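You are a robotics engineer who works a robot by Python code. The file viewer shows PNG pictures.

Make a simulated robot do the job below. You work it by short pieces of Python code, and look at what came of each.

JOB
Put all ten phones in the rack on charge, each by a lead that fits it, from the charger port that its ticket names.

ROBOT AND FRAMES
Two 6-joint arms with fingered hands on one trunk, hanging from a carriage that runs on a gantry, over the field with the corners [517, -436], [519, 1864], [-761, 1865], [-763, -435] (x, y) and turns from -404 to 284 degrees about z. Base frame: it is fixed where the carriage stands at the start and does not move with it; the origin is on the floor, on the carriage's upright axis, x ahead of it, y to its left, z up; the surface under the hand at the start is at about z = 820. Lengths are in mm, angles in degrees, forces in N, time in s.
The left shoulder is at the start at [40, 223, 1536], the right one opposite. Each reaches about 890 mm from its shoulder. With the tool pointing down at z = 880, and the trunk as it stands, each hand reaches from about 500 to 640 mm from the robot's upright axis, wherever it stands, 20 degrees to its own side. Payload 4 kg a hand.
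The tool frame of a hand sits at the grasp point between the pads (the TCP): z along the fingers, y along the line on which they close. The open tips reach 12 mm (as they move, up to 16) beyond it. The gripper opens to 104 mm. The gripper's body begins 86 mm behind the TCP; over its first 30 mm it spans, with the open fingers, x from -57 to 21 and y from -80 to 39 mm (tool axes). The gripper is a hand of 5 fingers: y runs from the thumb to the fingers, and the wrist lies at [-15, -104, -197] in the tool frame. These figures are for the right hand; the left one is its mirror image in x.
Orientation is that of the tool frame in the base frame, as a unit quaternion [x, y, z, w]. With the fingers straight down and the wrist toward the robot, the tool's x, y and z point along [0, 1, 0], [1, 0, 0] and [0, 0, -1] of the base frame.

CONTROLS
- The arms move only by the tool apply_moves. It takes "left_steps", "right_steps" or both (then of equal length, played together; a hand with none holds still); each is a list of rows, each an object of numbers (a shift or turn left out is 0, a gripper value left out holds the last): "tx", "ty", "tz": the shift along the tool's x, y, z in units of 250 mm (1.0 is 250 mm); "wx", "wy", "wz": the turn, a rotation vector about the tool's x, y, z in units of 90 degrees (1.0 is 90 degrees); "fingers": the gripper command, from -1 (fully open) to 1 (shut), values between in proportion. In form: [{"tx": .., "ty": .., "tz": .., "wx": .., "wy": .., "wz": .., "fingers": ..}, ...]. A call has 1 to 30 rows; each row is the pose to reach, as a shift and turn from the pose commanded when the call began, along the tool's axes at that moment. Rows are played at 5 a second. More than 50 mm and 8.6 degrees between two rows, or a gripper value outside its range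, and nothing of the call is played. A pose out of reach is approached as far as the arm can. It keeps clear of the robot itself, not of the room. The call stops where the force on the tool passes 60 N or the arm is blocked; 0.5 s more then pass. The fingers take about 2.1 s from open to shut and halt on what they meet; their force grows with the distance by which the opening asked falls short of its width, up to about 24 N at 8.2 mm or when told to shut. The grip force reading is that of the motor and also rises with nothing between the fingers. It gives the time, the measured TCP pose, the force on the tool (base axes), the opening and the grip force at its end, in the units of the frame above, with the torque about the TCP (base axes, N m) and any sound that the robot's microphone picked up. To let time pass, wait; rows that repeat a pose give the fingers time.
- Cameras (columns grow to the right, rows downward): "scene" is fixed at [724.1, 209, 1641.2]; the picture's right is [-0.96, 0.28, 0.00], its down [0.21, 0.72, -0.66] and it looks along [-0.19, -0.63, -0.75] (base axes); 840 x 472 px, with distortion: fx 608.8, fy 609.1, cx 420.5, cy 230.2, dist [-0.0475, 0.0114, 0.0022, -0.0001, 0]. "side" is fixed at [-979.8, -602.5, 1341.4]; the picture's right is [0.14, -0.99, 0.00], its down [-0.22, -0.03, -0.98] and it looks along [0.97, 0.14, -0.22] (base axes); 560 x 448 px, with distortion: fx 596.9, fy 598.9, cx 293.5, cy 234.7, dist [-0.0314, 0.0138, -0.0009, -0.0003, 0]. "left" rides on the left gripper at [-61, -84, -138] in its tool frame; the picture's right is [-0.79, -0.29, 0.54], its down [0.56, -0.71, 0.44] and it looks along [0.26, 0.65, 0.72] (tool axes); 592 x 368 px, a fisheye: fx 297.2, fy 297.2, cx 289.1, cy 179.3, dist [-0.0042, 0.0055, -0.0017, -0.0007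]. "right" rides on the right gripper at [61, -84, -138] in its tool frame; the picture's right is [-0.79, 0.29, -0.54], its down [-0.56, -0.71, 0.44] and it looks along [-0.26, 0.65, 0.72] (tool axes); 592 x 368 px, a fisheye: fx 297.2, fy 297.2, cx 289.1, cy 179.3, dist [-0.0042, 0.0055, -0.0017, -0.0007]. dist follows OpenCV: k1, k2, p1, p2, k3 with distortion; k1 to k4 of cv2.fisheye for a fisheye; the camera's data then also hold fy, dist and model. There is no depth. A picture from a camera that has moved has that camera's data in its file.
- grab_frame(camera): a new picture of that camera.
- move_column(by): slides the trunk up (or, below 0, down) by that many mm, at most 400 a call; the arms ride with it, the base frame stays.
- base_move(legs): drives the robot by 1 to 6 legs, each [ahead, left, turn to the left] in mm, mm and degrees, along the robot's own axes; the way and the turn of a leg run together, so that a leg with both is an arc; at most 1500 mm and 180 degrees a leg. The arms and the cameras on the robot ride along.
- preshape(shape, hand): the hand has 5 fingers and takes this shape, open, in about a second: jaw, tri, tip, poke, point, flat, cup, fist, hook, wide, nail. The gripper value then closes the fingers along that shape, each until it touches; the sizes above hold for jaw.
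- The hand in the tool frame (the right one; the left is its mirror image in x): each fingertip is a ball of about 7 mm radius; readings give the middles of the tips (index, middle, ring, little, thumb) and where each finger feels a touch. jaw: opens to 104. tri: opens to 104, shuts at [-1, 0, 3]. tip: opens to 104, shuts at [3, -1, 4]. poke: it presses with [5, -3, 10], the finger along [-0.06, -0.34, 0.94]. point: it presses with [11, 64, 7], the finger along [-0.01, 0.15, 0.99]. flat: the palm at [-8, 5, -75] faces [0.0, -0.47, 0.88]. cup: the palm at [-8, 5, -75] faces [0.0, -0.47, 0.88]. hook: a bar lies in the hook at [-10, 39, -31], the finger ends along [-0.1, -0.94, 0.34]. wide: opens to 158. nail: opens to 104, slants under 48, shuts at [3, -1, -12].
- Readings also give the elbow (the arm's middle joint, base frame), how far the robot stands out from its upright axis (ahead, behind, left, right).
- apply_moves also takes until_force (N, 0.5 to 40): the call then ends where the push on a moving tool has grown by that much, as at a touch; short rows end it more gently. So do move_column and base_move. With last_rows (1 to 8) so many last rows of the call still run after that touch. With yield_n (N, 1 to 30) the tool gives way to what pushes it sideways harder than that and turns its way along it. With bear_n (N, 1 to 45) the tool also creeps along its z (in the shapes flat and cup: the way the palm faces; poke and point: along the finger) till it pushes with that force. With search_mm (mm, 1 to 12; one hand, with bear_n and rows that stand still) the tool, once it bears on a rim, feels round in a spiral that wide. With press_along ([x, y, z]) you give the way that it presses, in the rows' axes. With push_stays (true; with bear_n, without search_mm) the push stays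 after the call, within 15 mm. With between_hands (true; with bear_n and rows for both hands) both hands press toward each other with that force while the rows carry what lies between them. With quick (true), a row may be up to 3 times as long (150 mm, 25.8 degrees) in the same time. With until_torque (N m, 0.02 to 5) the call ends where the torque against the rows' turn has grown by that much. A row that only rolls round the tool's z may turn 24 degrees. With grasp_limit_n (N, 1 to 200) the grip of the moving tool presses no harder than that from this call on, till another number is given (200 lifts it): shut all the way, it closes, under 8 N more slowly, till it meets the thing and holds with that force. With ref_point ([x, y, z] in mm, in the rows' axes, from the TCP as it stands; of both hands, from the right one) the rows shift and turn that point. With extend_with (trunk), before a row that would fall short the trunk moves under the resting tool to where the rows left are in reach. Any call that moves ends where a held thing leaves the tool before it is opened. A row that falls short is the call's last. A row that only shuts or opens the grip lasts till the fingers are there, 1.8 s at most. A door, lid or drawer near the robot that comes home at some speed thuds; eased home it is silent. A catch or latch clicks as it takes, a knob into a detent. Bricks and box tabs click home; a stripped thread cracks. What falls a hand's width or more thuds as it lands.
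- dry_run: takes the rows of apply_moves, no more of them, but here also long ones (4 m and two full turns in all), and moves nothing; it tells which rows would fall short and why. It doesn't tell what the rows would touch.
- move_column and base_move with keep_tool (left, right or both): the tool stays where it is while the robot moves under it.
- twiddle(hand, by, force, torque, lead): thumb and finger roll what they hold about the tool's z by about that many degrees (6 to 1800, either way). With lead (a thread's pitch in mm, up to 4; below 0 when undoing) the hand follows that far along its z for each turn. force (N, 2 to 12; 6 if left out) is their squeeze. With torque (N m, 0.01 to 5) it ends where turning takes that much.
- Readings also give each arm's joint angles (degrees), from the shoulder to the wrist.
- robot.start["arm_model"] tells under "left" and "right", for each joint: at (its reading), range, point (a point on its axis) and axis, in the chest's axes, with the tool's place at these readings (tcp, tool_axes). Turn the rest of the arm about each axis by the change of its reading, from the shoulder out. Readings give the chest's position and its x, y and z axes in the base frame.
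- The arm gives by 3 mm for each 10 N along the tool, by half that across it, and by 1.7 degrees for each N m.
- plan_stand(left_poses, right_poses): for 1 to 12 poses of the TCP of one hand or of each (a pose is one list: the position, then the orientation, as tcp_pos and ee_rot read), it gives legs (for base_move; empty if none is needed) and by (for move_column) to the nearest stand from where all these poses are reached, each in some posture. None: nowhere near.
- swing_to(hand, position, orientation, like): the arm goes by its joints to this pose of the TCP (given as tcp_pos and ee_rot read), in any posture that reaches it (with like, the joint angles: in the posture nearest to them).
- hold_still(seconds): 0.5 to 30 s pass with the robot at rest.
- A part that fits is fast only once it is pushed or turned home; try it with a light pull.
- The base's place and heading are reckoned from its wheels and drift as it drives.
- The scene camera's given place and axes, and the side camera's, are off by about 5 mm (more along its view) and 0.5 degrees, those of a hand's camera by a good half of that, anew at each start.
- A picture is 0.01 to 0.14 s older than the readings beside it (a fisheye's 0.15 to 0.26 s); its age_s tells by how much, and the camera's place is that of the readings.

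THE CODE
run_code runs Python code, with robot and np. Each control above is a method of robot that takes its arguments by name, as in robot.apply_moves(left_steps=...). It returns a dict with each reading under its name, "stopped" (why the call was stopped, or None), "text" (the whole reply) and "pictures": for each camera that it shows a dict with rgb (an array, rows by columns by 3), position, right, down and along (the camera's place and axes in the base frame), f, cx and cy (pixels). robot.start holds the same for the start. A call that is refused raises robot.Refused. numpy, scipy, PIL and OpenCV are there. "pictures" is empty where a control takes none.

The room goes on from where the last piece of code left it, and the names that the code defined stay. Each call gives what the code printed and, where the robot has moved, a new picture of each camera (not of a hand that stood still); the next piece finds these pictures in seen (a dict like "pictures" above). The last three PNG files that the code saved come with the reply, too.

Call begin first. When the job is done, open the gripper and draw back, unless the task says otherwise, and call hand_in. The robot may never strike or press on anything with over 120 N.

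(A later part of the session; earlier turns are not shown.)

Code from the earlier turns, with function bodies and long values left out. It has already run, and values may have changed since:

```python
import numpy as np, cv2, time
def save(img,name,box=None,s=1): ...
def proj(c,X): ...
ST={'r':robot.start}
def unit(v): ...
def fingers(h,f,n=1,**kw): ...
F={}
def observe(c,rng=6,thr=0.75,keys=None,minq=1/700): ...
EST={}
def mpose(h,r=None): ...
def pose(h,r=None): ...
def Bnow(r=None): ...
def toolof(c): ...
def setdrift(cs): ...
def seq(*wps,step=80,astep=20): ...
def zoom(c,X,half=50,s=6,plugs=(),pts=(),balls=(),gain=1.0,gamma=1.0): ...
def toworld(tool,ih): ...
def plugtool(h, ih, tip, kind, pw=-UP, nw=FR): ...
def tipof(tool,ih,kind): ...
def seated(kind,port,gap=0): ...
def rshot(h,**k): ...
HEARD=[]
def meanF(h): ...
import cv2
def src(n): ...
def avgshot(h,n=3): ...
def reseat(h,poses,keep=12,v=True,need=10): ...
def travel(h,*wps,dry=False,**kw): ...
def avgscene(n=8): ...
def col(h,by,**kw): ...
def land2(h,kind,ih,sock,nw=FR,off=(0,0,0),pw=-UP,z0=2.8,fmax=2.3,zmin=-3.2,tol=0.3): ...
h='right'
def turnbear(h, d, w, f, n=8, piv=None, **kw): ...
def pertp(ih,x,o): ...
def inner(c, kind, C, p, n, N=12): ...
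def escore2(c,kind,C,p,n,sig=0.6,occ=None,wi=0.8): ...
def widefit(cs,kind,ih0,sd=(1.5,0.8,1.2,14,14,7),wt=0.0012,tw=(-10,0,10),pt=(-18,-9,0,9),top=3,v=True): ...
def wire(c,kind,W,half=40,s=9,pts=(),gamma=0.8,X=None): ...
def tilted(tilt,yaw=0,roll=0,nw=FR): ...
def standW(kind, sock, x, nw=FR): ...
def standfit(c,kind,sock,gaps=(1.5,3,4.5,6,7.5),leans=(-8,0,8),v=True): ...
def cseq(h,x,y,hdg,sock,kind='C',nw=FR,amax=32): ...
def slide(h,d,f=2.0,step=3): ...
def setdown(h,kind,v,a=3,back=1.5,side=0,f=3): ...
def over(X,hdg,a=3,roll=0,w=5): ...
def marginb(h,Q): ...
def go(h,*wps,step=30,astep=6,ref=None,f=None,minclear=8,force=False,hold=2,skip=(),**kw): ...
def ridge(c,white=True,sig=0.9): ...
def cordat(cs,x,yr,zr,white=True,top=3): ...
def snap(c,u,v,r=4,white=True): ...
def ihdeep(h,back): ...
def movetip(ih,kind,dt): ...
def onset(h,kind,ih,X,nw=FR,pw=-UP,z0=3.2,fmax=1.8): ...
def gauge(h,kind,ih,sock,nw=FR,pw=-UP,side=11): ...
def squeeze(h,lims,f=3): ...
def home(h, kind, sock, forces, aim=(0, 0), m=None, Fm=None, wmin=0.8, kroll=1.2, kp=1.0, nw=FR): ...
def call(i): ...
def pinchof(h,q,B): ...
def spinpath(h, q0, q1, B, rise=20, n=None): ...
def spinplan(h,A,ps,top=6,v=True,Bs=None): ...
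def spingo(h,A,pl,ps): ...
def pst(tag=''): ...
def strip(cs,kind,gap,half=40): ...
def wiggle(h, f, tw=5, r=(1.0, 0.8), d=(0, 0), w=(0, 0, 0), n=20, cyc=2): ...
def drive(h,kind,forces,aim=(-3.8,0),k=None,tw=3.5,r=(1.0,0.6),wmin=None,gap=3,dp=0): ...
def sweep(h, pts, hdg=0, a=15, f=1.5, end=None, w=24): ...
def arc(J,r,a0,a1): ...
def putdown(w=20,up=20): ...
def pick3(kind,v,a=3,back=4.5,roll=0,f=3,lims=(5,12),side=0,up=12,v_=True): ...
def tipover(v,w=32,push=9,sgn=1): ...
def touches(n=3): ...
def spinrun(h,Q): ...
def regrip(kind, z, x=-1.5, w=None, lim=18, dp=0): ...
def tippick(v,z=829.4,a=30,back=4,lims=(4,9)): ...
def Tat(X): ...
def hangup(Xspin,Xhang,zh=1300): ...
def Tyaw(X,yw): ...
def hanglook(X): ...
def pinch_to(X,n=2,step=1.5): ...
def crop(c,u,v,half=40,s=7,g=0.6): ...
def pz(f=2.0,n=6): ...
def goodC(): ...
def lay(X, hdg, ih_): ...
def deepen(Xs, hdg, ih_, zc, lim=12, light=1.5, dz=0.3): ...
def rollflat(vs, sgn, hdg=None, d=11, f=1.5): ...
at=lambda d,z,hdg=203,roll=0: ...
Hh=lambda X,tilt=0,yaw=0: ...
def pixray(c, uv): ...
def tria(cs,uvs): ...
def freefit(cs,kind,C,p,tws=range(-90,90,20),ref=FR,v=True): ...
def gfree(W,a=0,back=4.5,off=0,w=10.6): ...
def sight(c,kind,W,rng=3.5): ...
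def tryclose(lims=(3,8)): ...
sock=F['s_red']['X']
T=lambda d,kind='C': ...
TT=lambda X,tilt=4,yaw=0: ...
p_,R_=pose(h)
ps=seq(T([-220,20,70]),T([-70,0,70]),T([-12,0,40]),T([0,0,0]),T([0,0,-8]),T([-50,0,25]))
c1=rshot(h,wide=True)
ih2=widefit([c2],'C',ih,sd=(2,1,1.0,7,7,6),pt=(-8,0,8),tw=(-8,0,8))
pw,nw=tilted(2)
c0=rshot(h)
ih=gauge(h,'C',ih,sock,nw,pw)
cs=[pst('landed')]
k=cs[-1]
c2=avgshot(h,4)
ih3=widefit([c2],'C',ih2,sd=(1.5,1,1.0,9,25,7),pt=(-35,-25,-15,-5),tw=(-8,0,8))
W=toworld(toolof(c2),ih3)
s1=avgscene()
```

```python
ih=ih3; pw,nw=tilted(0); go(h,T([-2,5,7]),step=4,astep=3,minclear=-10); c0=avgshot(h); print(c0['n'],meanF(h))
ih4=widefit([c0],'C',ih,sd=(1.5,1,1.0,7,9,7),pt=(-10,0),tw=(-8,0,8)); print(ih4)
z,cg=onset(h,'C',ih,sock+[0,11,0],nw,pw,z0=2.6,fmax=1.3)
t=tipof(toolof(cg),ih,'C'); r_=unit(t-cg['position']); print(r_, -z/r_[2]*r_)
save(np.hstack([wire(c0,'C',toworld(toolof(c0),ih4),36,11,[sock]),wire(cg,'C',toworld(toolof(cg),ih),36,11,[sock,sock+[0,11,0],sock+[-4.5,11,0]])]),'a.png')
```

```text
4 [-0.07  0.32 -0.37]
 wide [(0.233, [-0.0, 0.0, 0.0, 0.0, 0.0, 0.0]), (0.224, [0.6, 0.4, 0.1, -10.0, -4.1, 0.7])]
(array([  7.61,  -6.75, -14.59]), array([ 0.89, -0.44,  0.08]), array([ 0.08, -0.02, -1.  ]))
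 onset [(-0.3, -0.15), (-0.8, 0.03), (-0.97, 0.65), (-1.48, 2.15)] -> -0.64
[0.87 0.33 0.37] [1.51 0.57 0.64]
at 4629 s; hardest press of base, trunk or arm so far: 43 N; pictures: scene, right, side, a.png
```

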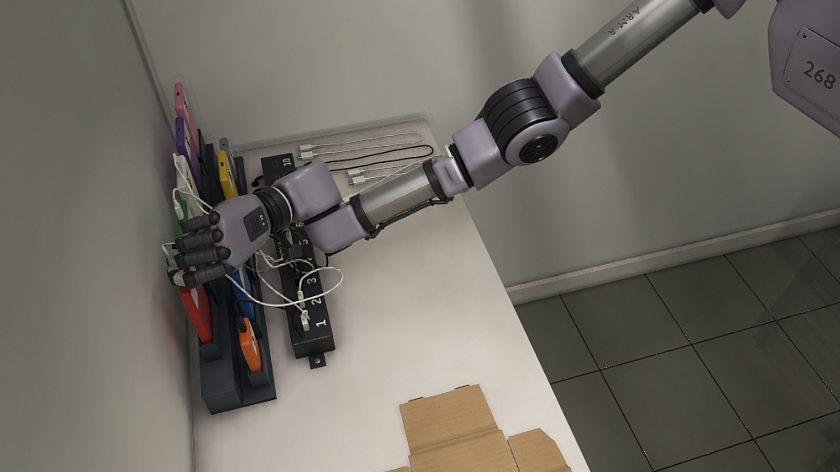

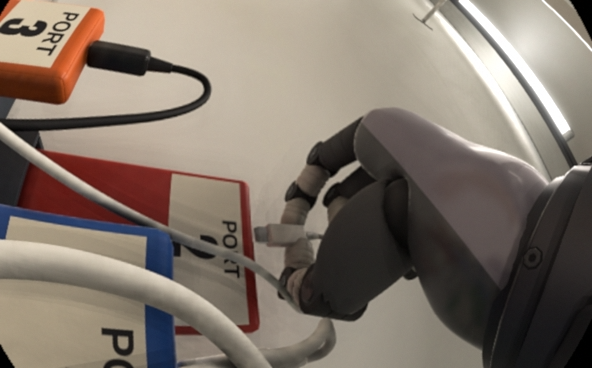

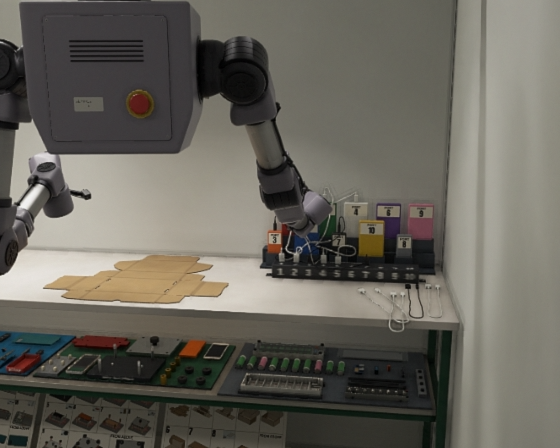

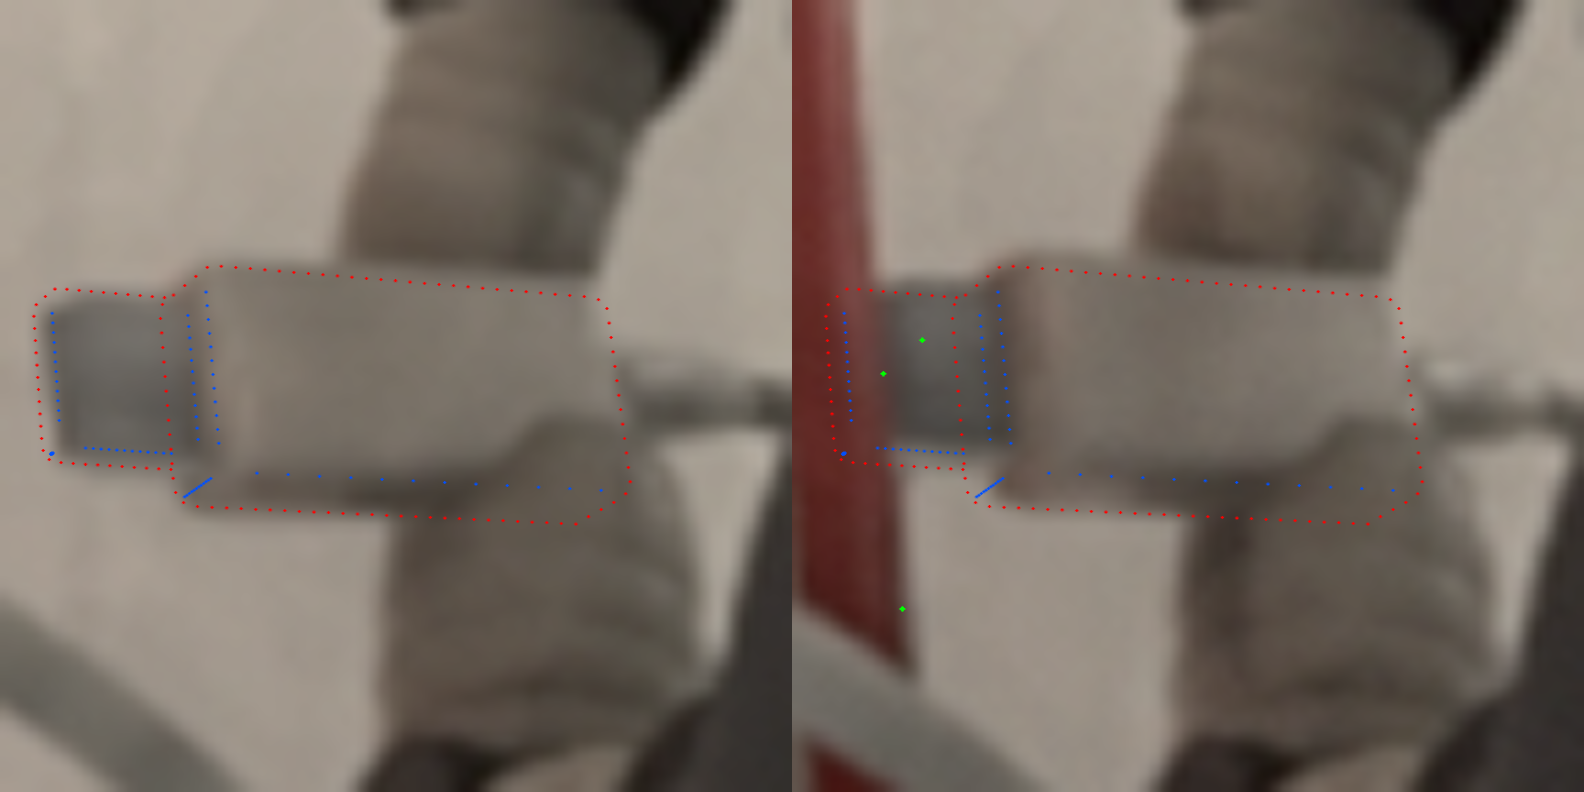

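```python
print(src('register')); print(src('shot')); print([k for k in F if 'red' in k or 'blue' in k or 'orange' in k])
for i in range(3):
    c=rshot(h); print(c['n'],np.round(tipof(toolof(c),ih,'C')-sock,1),np.round(toolof(c)[0]-mpose(h)[0],1))
print(np.round(tipof(toolof(cg),ih,'C')-sock,1),cg['n'],np.round(tipof(toolof(c0),ih,'C')-sock,1))
```

```text
#80 def register(c,wide=False,v=False):
    c0=c; n=0; e=[9]
    for rng,thr in (((10,0.8),(3,0.8)) if wide else ((4,0.8),)):
        ob=[o for o in observe(c,rng,thr) if not(rng>5 and o[0][0] in '0123uv')]
        for it in range(6):
            if len(ob)<2 or (len(ob)==2 and min(o[2] for o in ob)<0.9): return c0,0
            c1,e=pnp(c0,ob,*((8,0.6) if wide else (1.2,0.15)))
            bad=e>max(0.5,e.max()*0.6)
            if not bad.any(): break
            ob=[o for o,b_ in zip(ob,bad) if not b_]
        c=c1; n=len(ob)
    if v: print('reg n',n,'rms',round(float(np.sqrt(np.mean(e**2))),2),'shift',toolof(c)[0]-toolof(c0)[0],logR(camR(c)@camR(c0).T))
    return c,n

#19 def shot(h,wait=0.8,reg=True,wide=False,v=False,setest=True):
    if wait: upd(robot.hold_still(seconds=wait))
    c=dict(robot.grab_frame(camera=h)['pictures'][h])
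    if h not in ('left','right'): return corr(c,DL[h]) if h in DL else c
    c['hand']=h; c['raw']=(c['position'].copy(),camR(c)); c['tp'],c['tR']=rawpose(h)
    c=corr(c,DL[h]); c['cal']=(c['position'].copy(),camR(c)); c=setcam(c,DR['R']@c['position']+DR['t'],DR['R']@camR(c)); c['n']=0
    if reg:
        c,n=register(c,wide,v); c['n']=n
        if n>=5 and setest: EST[h]=toolof(c)
    return c

['s_orange', 't_orange', 's_blue', 't_blue', 's_red', 't_red', '0_orange', '1_orange', '2_orange', '3_orange', 'u_orange', 'v_orange', 'w_orange', '0_blue', '1_blue', '2_blue', '3_blue', 'u_blue', 'v_blue', 'w_blue', '0_red', '1_red', '2_red', '3_red', 'u_red', 'v_red', 'w_red']
4 [ 0.6 11.2  1.8] [-1.6  0.6 -2.6]
4 [ 0.6 11.1  1.8] [-1.6  0.6 -2.6]
4 [ 0.6 11.1  1.8] [-1.6  0.5 -2.6]
[ 2.1 11.6 -1.5] 5 [-2.5  5.6  7.1]
at 4631 s; hardest press of base, trunk or arm so far: 43 N; pictures: scene, side
```

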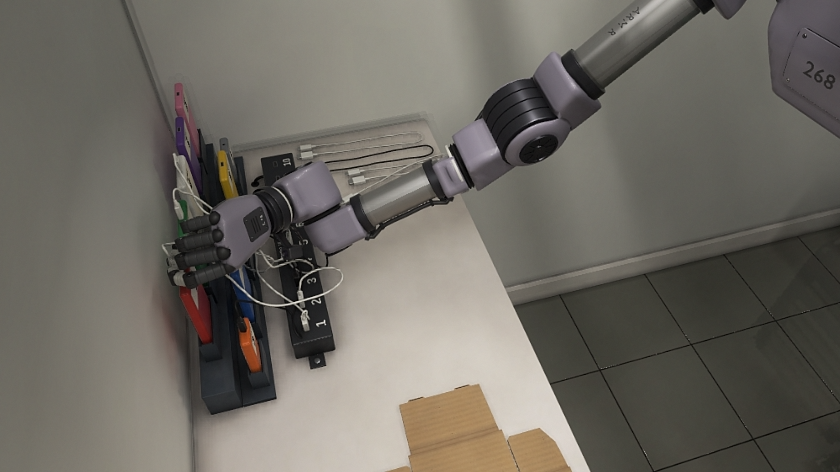

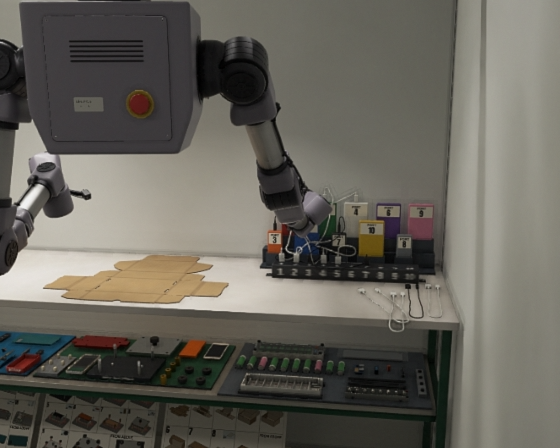

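```python
print(src('observe')[:1500]); print(src('pnp'))
c=avgshot(h)
for thr in (0.8,0.65):
    ob=observe(c,4,thr); print([(o[0],round(o[2],2),np.round(o[1]-proj(c,F[o[0]]['X']),1).tolist()) for o in ob])
im=cv2.resize(c['rgb'][:,:340],None,fx=3,fy=3,interpolation=cv2.INTER_CUBIC).copy()
for k_,f_ in F.items():
    if any(s in k_ for s in ('red','blue','orange','green')):
        q=proj(c,f_['X'])*3+1
        if 0<q[0]<1020 and 0<q[1]<1104: cv2.circle(im,tuple(int(x) for x in q),3,(0,255,0),-1); cv2.putText(im,k_,tuple(int(x)+4 for x in q),0,0.45,(255,255,0))
save(im,'a.png')
```

```text
#17 def observe(c,rng=6,thr=0.75,keys=None,minq=1/700):
    out=[]
    for k,f in F.items():
        if keys is not None and k not in keys: continue
        if not visible(c,f['X'],f['n']) or quality(c,f)<minq or occluded(c,f['X'],k[2:]): continue
        uv,sc=matchf(c,f,rng)
        if sc>thr: out.append((k,uv,sc))
    return out

#19 def pnp(c,ob,sp=1.0,sr=0.12):
    X=np.array([F[k]['X'] for k,_,_ in ob]); U=np.array([u for _,u,_ in ob])
    fn=lambda x:np.concatenate([((proj(corr(c,x),X)-U)/0.1).ravel(),x/np.array([sp]*3+[sr]*3)])
    s=least_squares(fn,np.zeros(6),loss='soft_l1',f_scale=1.5)
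    return corr(c,s.x),np.linalg.norm(proj(corr(c,s.x),X)-U,axis=1)

[('1_orange', 0.97, [-0.4, -0.8]), ('u_orange', 0.97, [-0.1, 0.1]), ('v_orange', 0.96, [0.2, -0.2]), ('0_blue', 0.93, [0.0, 0.1]), ('2_blue', 0.94, [-0.8, -0.1]), ('1_red', 0.98, [-0.0, -0.0])]
[('1_orange', 0.97, [-0.4, -0.8]), ('u_orange', 0.97, [-0.1, 0.1]), ('v_orange', 0.96, [0.2, -0.2]), ('0_blue', 0.93, [0.0, 0.1]), ('2_blue', 0.94, [-0.8, -0.1]), ('0_red', 0.77, [-1.3, 2.2]), ('1_red', 0.98, [-0.0, -0.0]), ('2_red', 0.79, [-0.6, 2.4])]
at 4632 s; hardest press of base, trunk or arm so far: 43 N; pictures: scene, side, a.png
```

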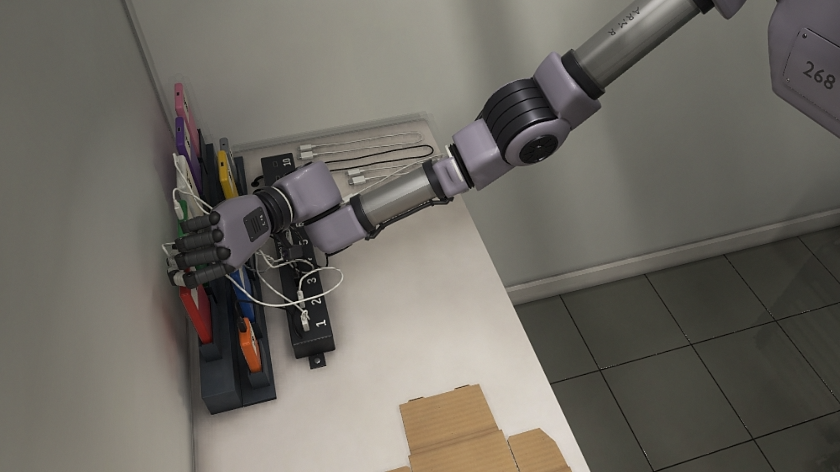

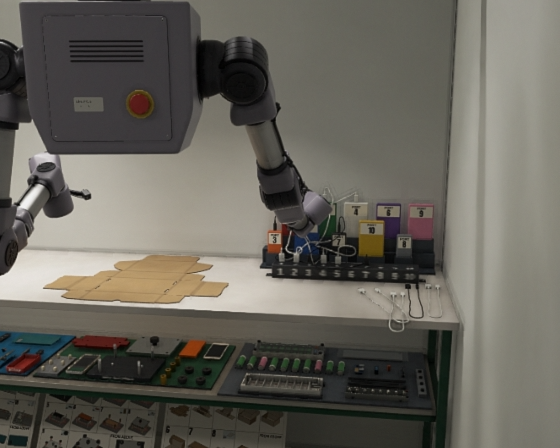

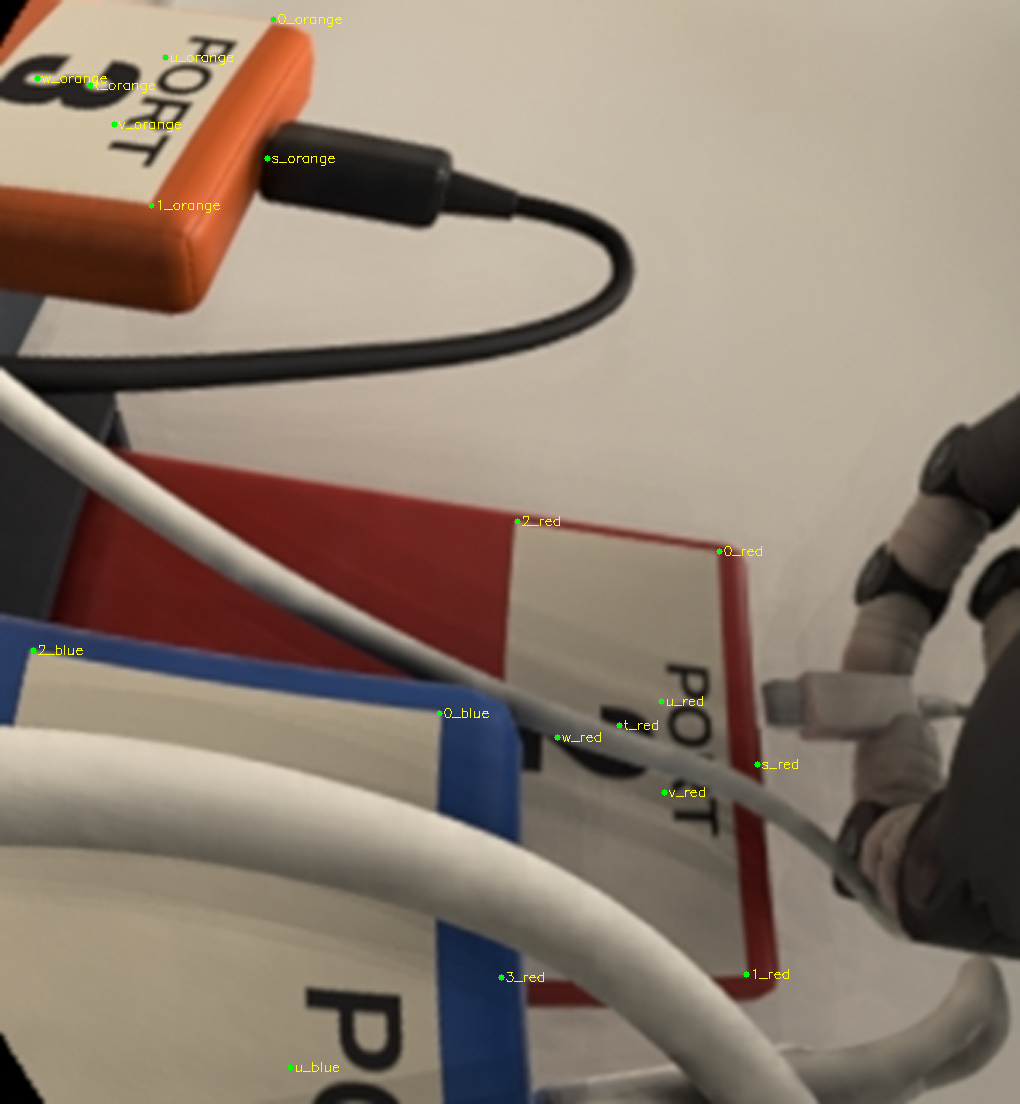

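```python
ks=[]; ray=np.array([0.93,0.36,0])
for s_ in (0,-1.6,1.6,3.0):
    c_,e,d,tot=land2(h,'C',ih,sock,nw,off=s_*ray+[0,-0.2,0],pw=pw,z0=1.8,fmax=1.5,zmin=-3.6,tol=0.4); k=pst('landed %.1f'%s_); ks.append(k)
    if d<-2.7: break
    col(h,-tot+0.5)
strip(ks,'C',6,32)
```

```text
land [ 0.  -0.2] 10 [([-0.1, -0.5, 0.4], [-0.2, 0.3, 0.1]), ([-0.9, -1.3, -0.0], [-0.0, 0.0, 0.3]), ([-0.2, -1.4, -1.2], [0.1, 0.5, 1.4]), ([0.5, -1.4, -2.1], [0.6, 0.8, 2.2])] d -2.3
landed 0.0 pinch [ 2.4  0.4 23.8] F [0.1 0.3 2.4] yaw 3.7 roll -4.5 pitch 5 w 2.2 n 2
 land [-1.5 -0.8] 4 [([-1.9, -0.8, 0.2], [0.0, 0.3, 0.4]), ([-1.5, -0.9, -0.3], [-0.0, 0.4, 1.8])] d -0.8
landed -1.6 pinch [ 1.4 -0.4 26.6] F [-0.  -0.1  1.9] yaw 3.5 roll -4.6 pitch 5 w 2.3 n 0
 land [1.5 0.4] 1 [([1.4, -0.2, 0.3], [-0.0, 0.1, 0.7]), ([1.8, -0.4, -0.8], [-0.1, -0.3, 1.4]), ([2.1, -0.2, -2.1], [-0.0, -0.4, 2.3])] d -2.3
landed 1.6 pinch [ 4.   1.7 23.8] F [ 0.4 -0.1  2.2] yaw 3.6 roll -4.6 pitch 5 w 2.2 n 2
 land [2.8 0.9] 9 [([2.6, 1.0, -0.1], [-0.3, -0.1, 0.8]), ([2.6, 0.9, -0.1], [-0.1, 0.1, 1.1]), ([2.9, 0.7, -0.9], [0.2, 0.8, 1.7])] d -1.5
landed 3.0 pinch [ 4.9  2.7 24.8] F [-0.4  0.3  1.8] yaw 3.8 roll -5.1 pitch 5 w 2.3 n 4
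at 4691 s; hardest press of base, trunk or arm so far: 43 N; pictures: scene, right, side, a.png
```

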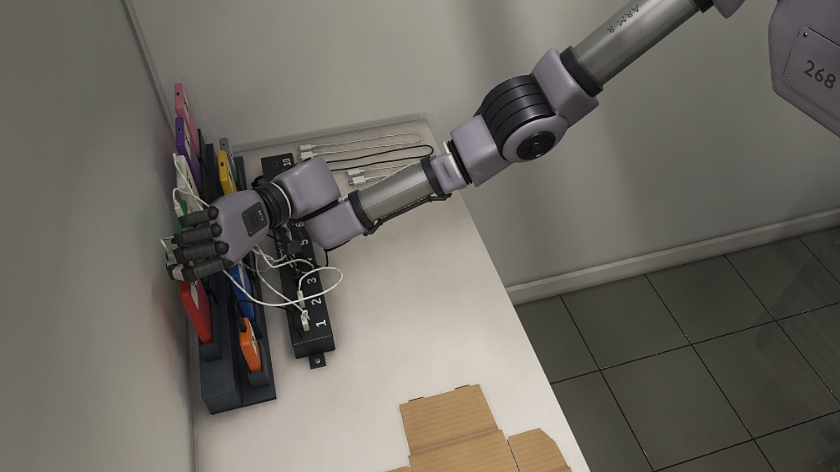

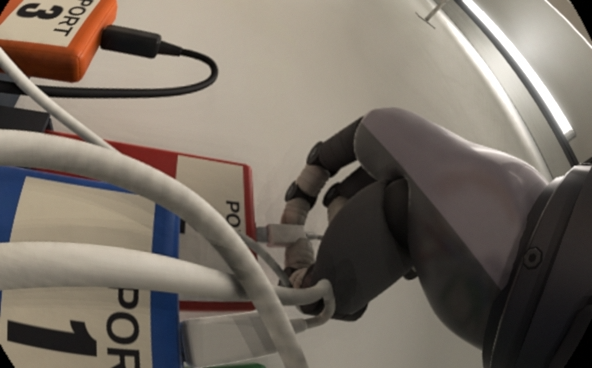

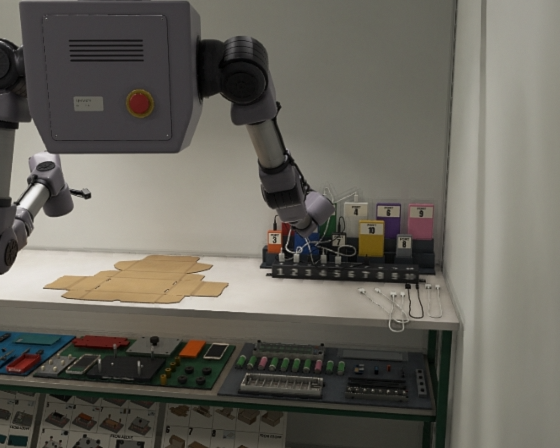

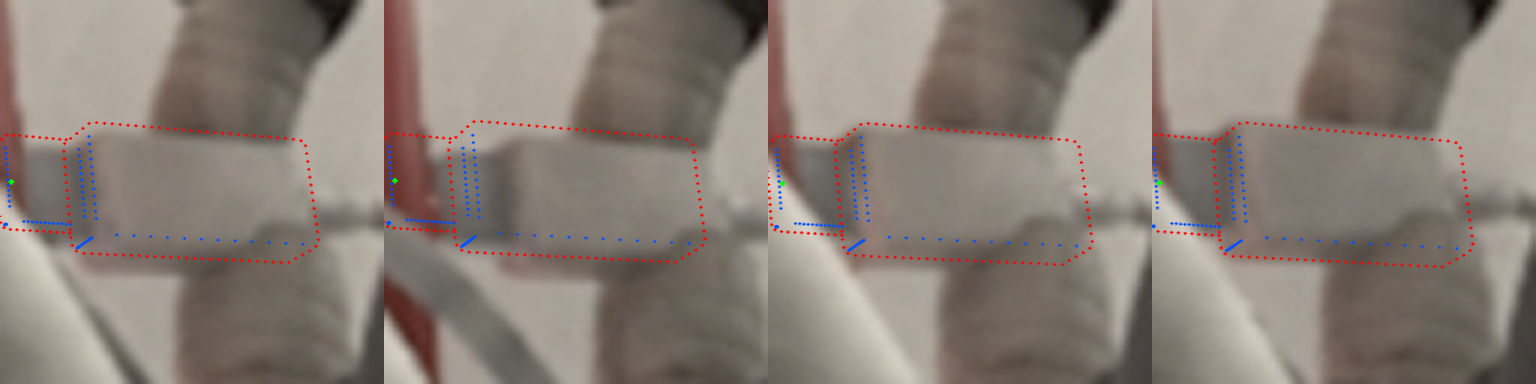

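```python
n0=len(HEARD); turnbear(h,(-2.5,-1.2),(0,0,0),3.0,n=8); k=pst('up'); ks=[k]
wiggle(h,4.5,tw=3,r=(1.0,0.7),d=(-1.0,0),w=(0,0,-2)); k=pst('4.5'); ks.append(k); print(ST['r'].get(h+'_touch'))
strip(ks,'C',5,36)
```

```text
up pinch [ 2.1  1.6 24.5] F [0.3 0.8 2.6] yaw 3.6 roll -4.4 pitch 4 w 2.3 n 2
4.5 pinch [-0.3 -0.  23.9] F [1.  1.  4.3] yaw 7.1 roll -2.0 pitch 4 w 1.9 n 2
[[5.0, 4.7, -12.2], None, None, None, [-2.1, -5.5, -14.4]]
at 4699 s; hardest press of base, trunk or arm so far: 43 N; pictures: scene, right, side, a.png
```

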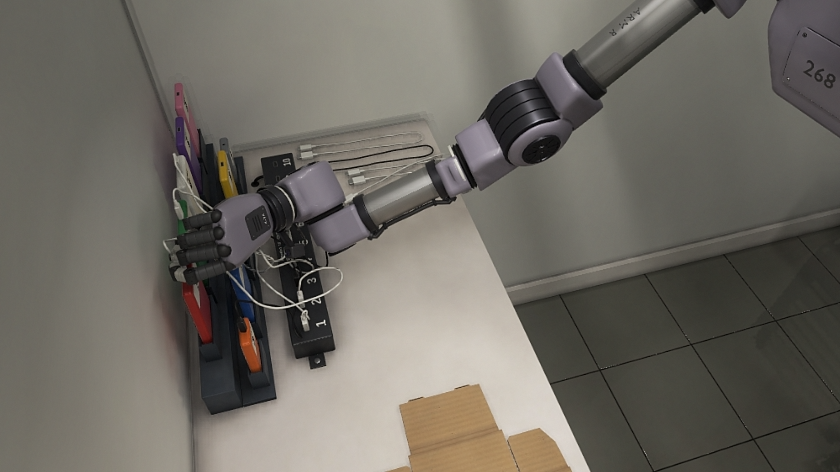

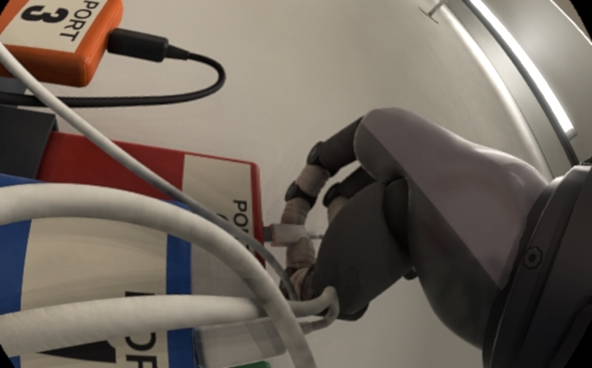

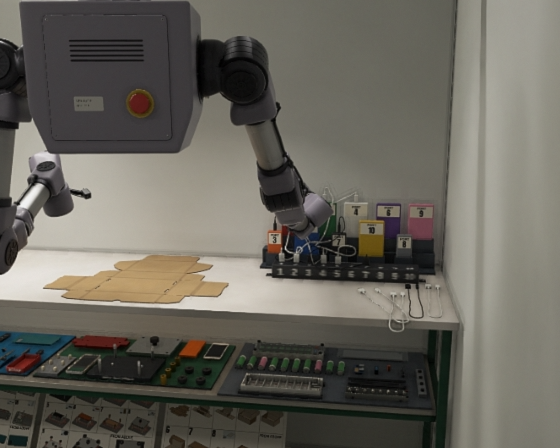

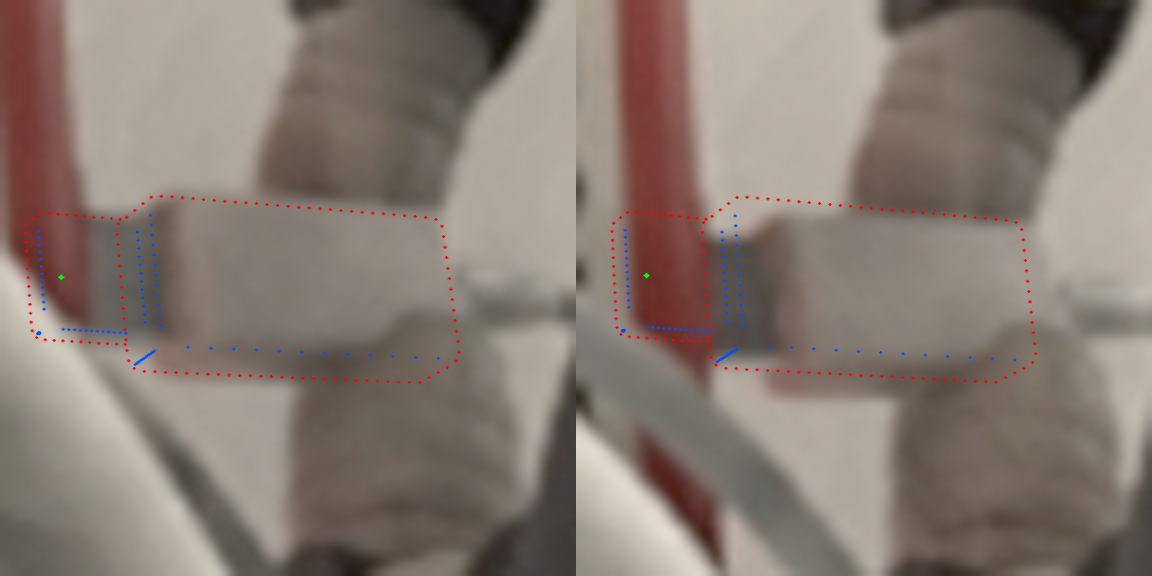

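```python
ks=[k]
wiggle(h,6.5,tw=4,r=(1.2,0.8),d=(0.3,0.6),w=(0,0,-2)); k=pst('6.5'); ks.append(k); print(ST['r'].get(h+'_touch'))
if ST['r'][h+'_grip_width']>1.0 and k['Fm'][2]>4.5:
    wiggle(h,8,tw=4,r=(1.2,0.8),d=(0,0.3*k['Fm'][1]),w=(0,0,0)); k=pst('8'); ks.append(k); print(ST['r'].get(h+'_touch'))
save(np.hstack([crop(c,280,232,40,7,0.7) for c in ks]),'a.png'); print(HEARD[n0:])
```

```text
6.5 pinch [ 4.4  2.8 20.4] F [1.5 0.6 5.6] yaw 8.9 roll -2.3 pitch 5 w 1.0 n 4
[[4.5, 3.7, -12.0], None, None, None, [-1.9, -5.8, -14.2]]
[]
at 4705 s; hardest press of base, trunk or arm so far: 43 N; pictures: scene, side, a.png
```

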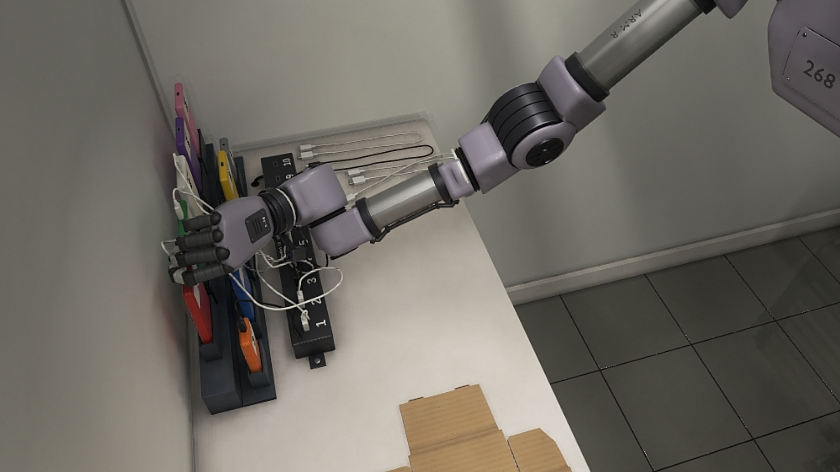

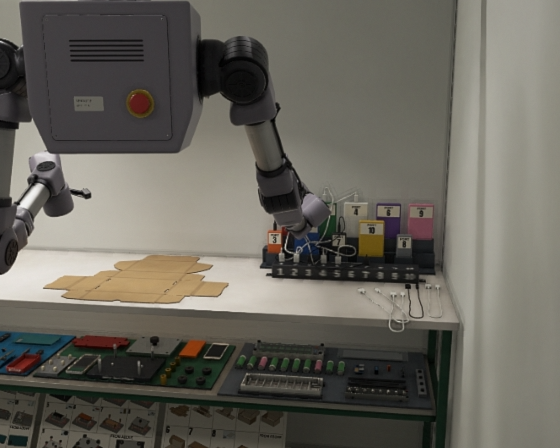

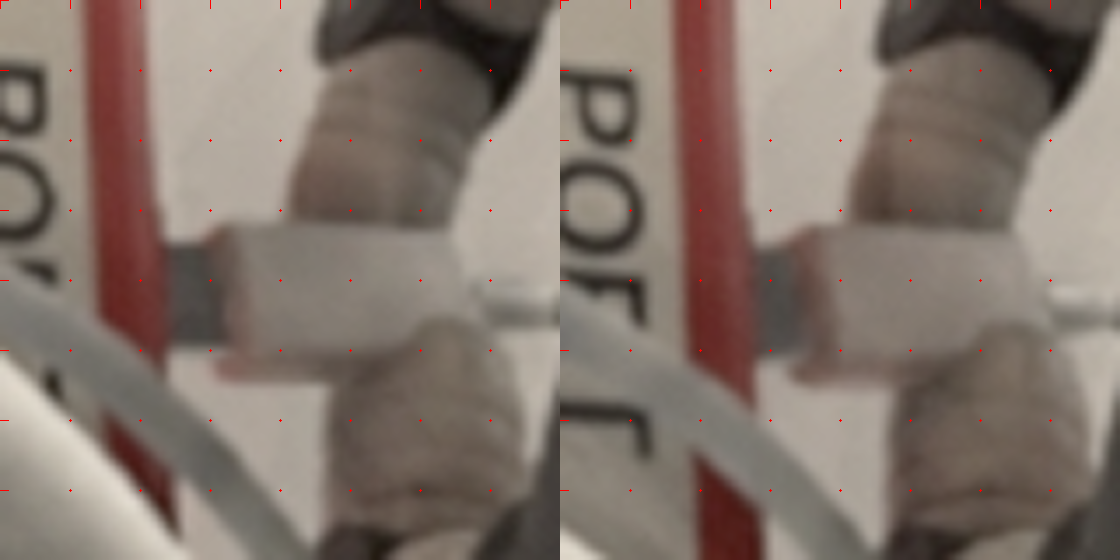

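```python
ks=[k]
def pst2(tag):
    k=pst(tag); p_,R_=mpose(h); t_=np.array(ST['r'][h+'_fingertips']); m=p_+R_@((t_[0]+t_[4])/2)-sock; print('    kin',np.round(m,1),[o[0] for o in observe(k,2,0.8)]); return k
k=pst2('now')
turnbear(h,(-3.0,-1.2),(0,2,-2),4.5,n=10); k=pst2('back'); ks.append(k)
wiggle(h,5.5,tw=4,r=(1.0,0.8),d=(-1.5,0),w=(0,0,0)); k=pst2('5.5'); ks.append(k)
save(np.hstack([crop(c,280,232,40,7,0.7) for c in ks]),'a.png'); print(HEARD[n0:])
```

```text
now pinch [ 4.5  2.8 20.3] F [1.2 0.8 5.9] yaw 8.9 roll -2.3 pitch 5 w 1.0 n 4
    kin [ 3.1  1.2 23.5] ['1_orange', 'v_orange', '0_blue', '2_blue']
back pinch [ 0.6  1.9 21.7] F [1.6 1.6 5. ] yaw 10.7 roll -2.0 pitch 7 w 1.7 n 5
    kin [ 0.8 -0.2 22.8] ['t_orange', '1_orange', 'u_orange', 'v_orange', '0_blue', '2_blue', 'u_blue', '0_red', '1_red', 'u_red']
5.5 pinch [-1.6  2.  20.9] F [0.5 1.6 5.4] yaw 10.4 roll -2.3 pitch 7 w 2.0 n 6
    kin [-2.2 -0.  22.8] ['t_orange', '1_orange', 'u_orange', 'v_orange', '0_blue', '2_blue', 'u_blue', '0_red', '1_red', '2_red', 'u_red']
[]
at 4714 s; hardest press of base, trunk or arm so far: 43 N; pictures: scene, right, side, a.png
```

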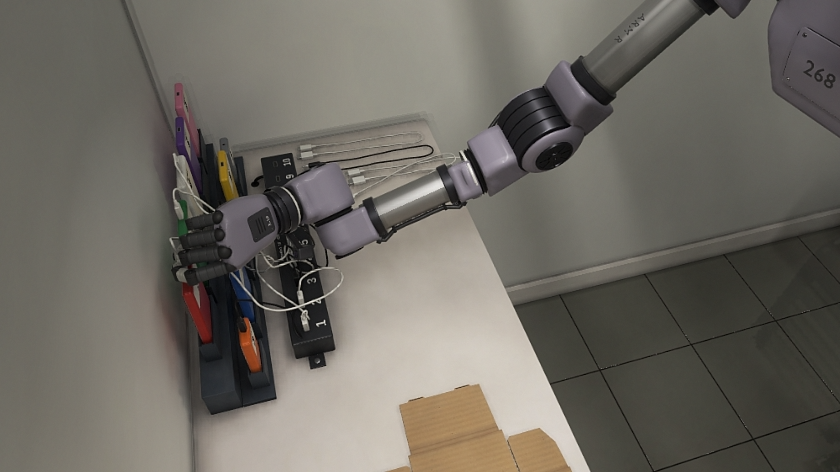

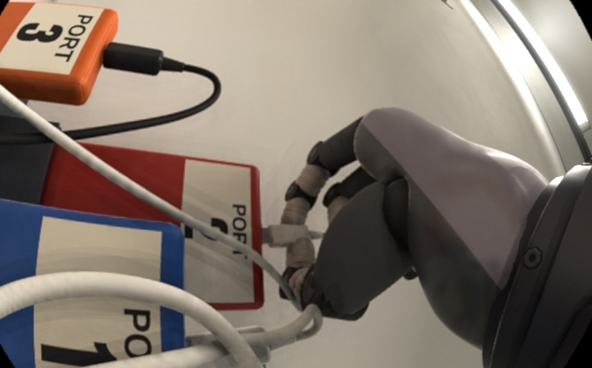

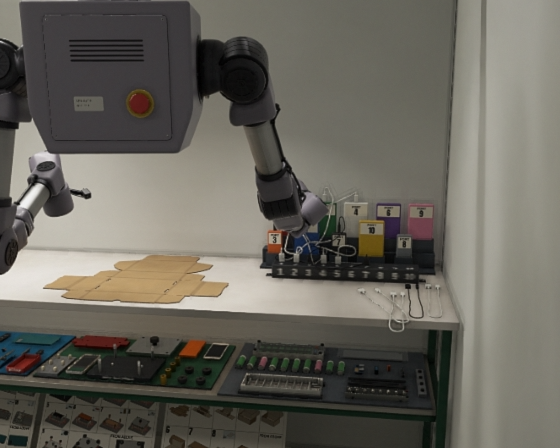

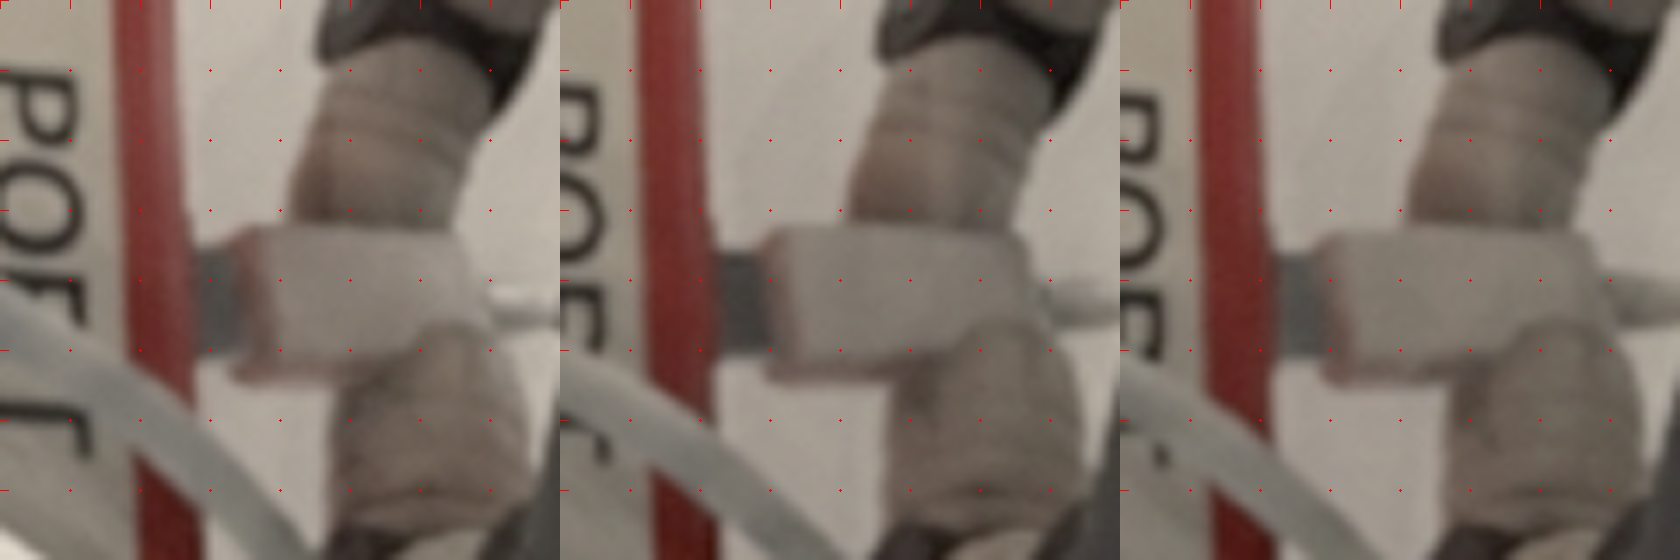

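```python
ks=[k]
wiggle(h,5.5,tw=3,r=(0.8,0.6),d=(0.3,-1.5),w=(3,0,8)); k=pst2('fix'); ks.append(k)
wiggle(h,7.5,tw=3,r=(1.0,0.7),d=(np.clip(-1.0-k['m'][0]-0.4,-1.5,1.5),np.clip(0.3-k['m'][1],-1.2,1.2)),w=(np.clip(1.5*(k['Fm'][1]-0.4),-2,3),0,np.clip(k['yw']-1,-4,4))); k=pst2('7.5'); ks.append(k)
save(np.hstack([wire(c,'C',seated('C',sock,4)[1:],40,7,[sock],0.7) for c in ks]),'a.png'); print(HEARD[n0:])
```

```text
fix pinch [-2.1  0.4 19.8] F [0.6 1.3 6. ] yaw 3.2 roll -2.3 pitch 7 w 2.1 n 6
    kin [-1.8 -0.6 22.1] ['t_orange', '1_orange', 'u_orange', 'v_orange', 'w_orange', '0_blue', '2_blue', 'u_blue']
7.5 pinch [ 0.5  0.4 17.5] F [0.5 0.3 7.6] yaw 0.7 roll -0.7 pitch 7 w 2.1 n 7
    kin [ 0.9 -0.7 19.7] ['t_orange', '1_orange', 'u_orange', 'v_orange', 'w_orange', '2_blue', 'u_blue', '0_red']
[]
at 4725 s; hardest press of base, trunk or arm so far: 43 N; pictures: scene, right, side, a.png
```

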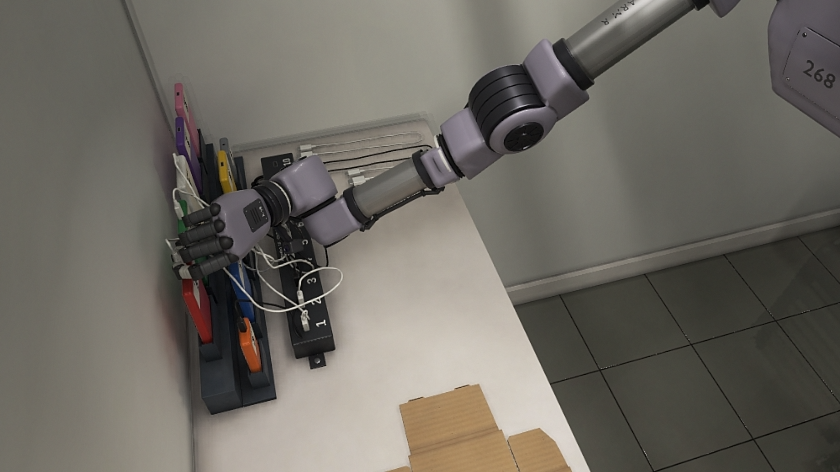

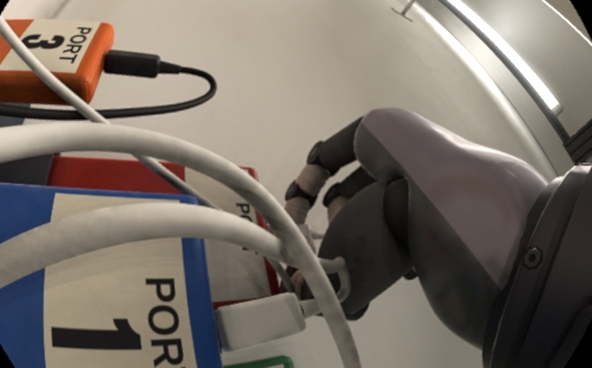

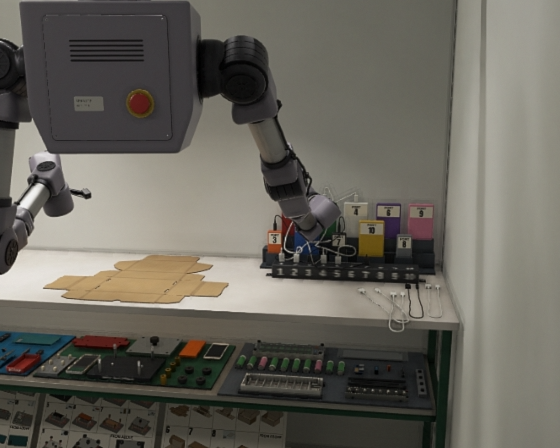

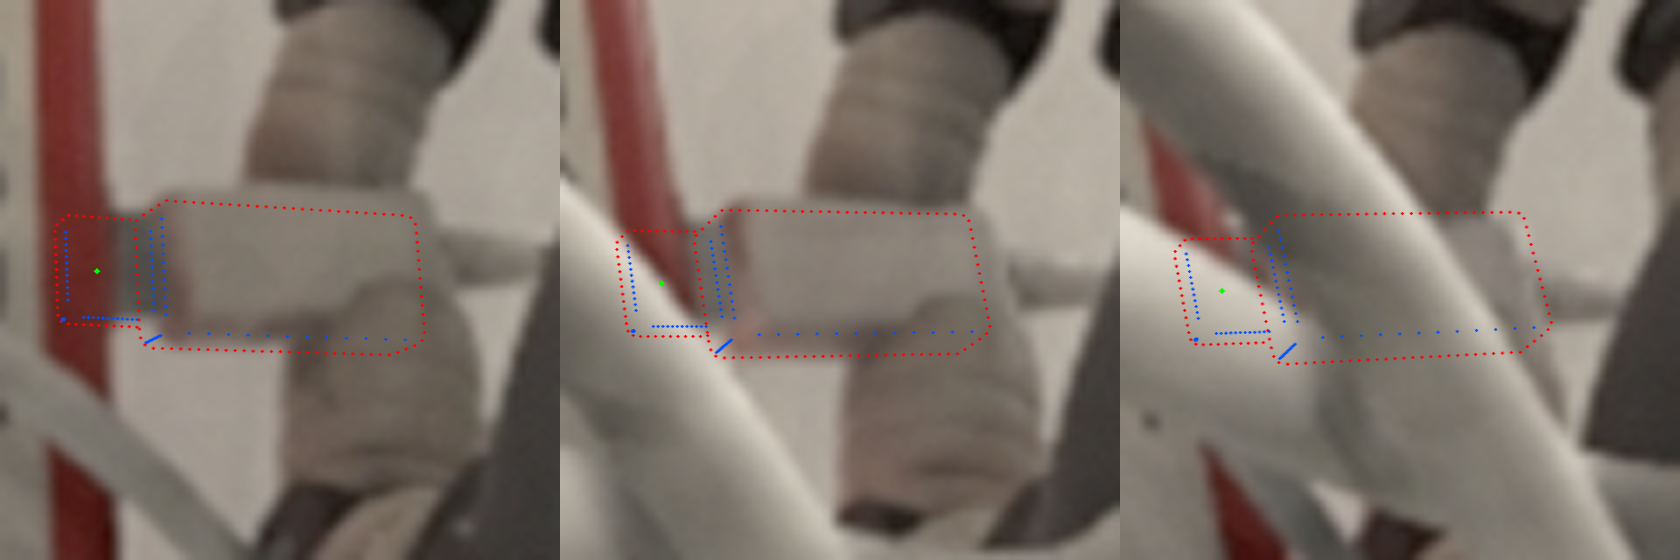

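```python
squeeze(h,(14,17),5); k=pst('sq')
ok=drive(h,'C',(10,12.5,15),aim=(-0.8,0.3),k=k,tw=2.5,r=(0.8,0.5),dp=3,gap=1.0,wmin=0.3); print(ok,HEARD[n0:])
```

```text
sq pinch [-1.6  1.6 18.6] F [0.5 1.2 4.8] yaw 2.2 roll -3.0 pitch 6 w 1.5 n 5
10 pinch [-0.5  0.5 16. ] F [ 0.8  1.9 10.2] yaw 2.7 roll -8.0 pitch 10 w 1.1 n 7
>> heard: snap t 4736.4
12.5 pinch [-2.3  1.1 14.1] F [ 0.3  2.7 13.4] yaw 10.0 roll -12.8 pitch 12 w 0.2 n 6
True [(4736.4, 'heard: snap')]
at 4737 s; hardest press of base, trunk or arm so far: 43 N; pictures: scene, right, side, a.png
```

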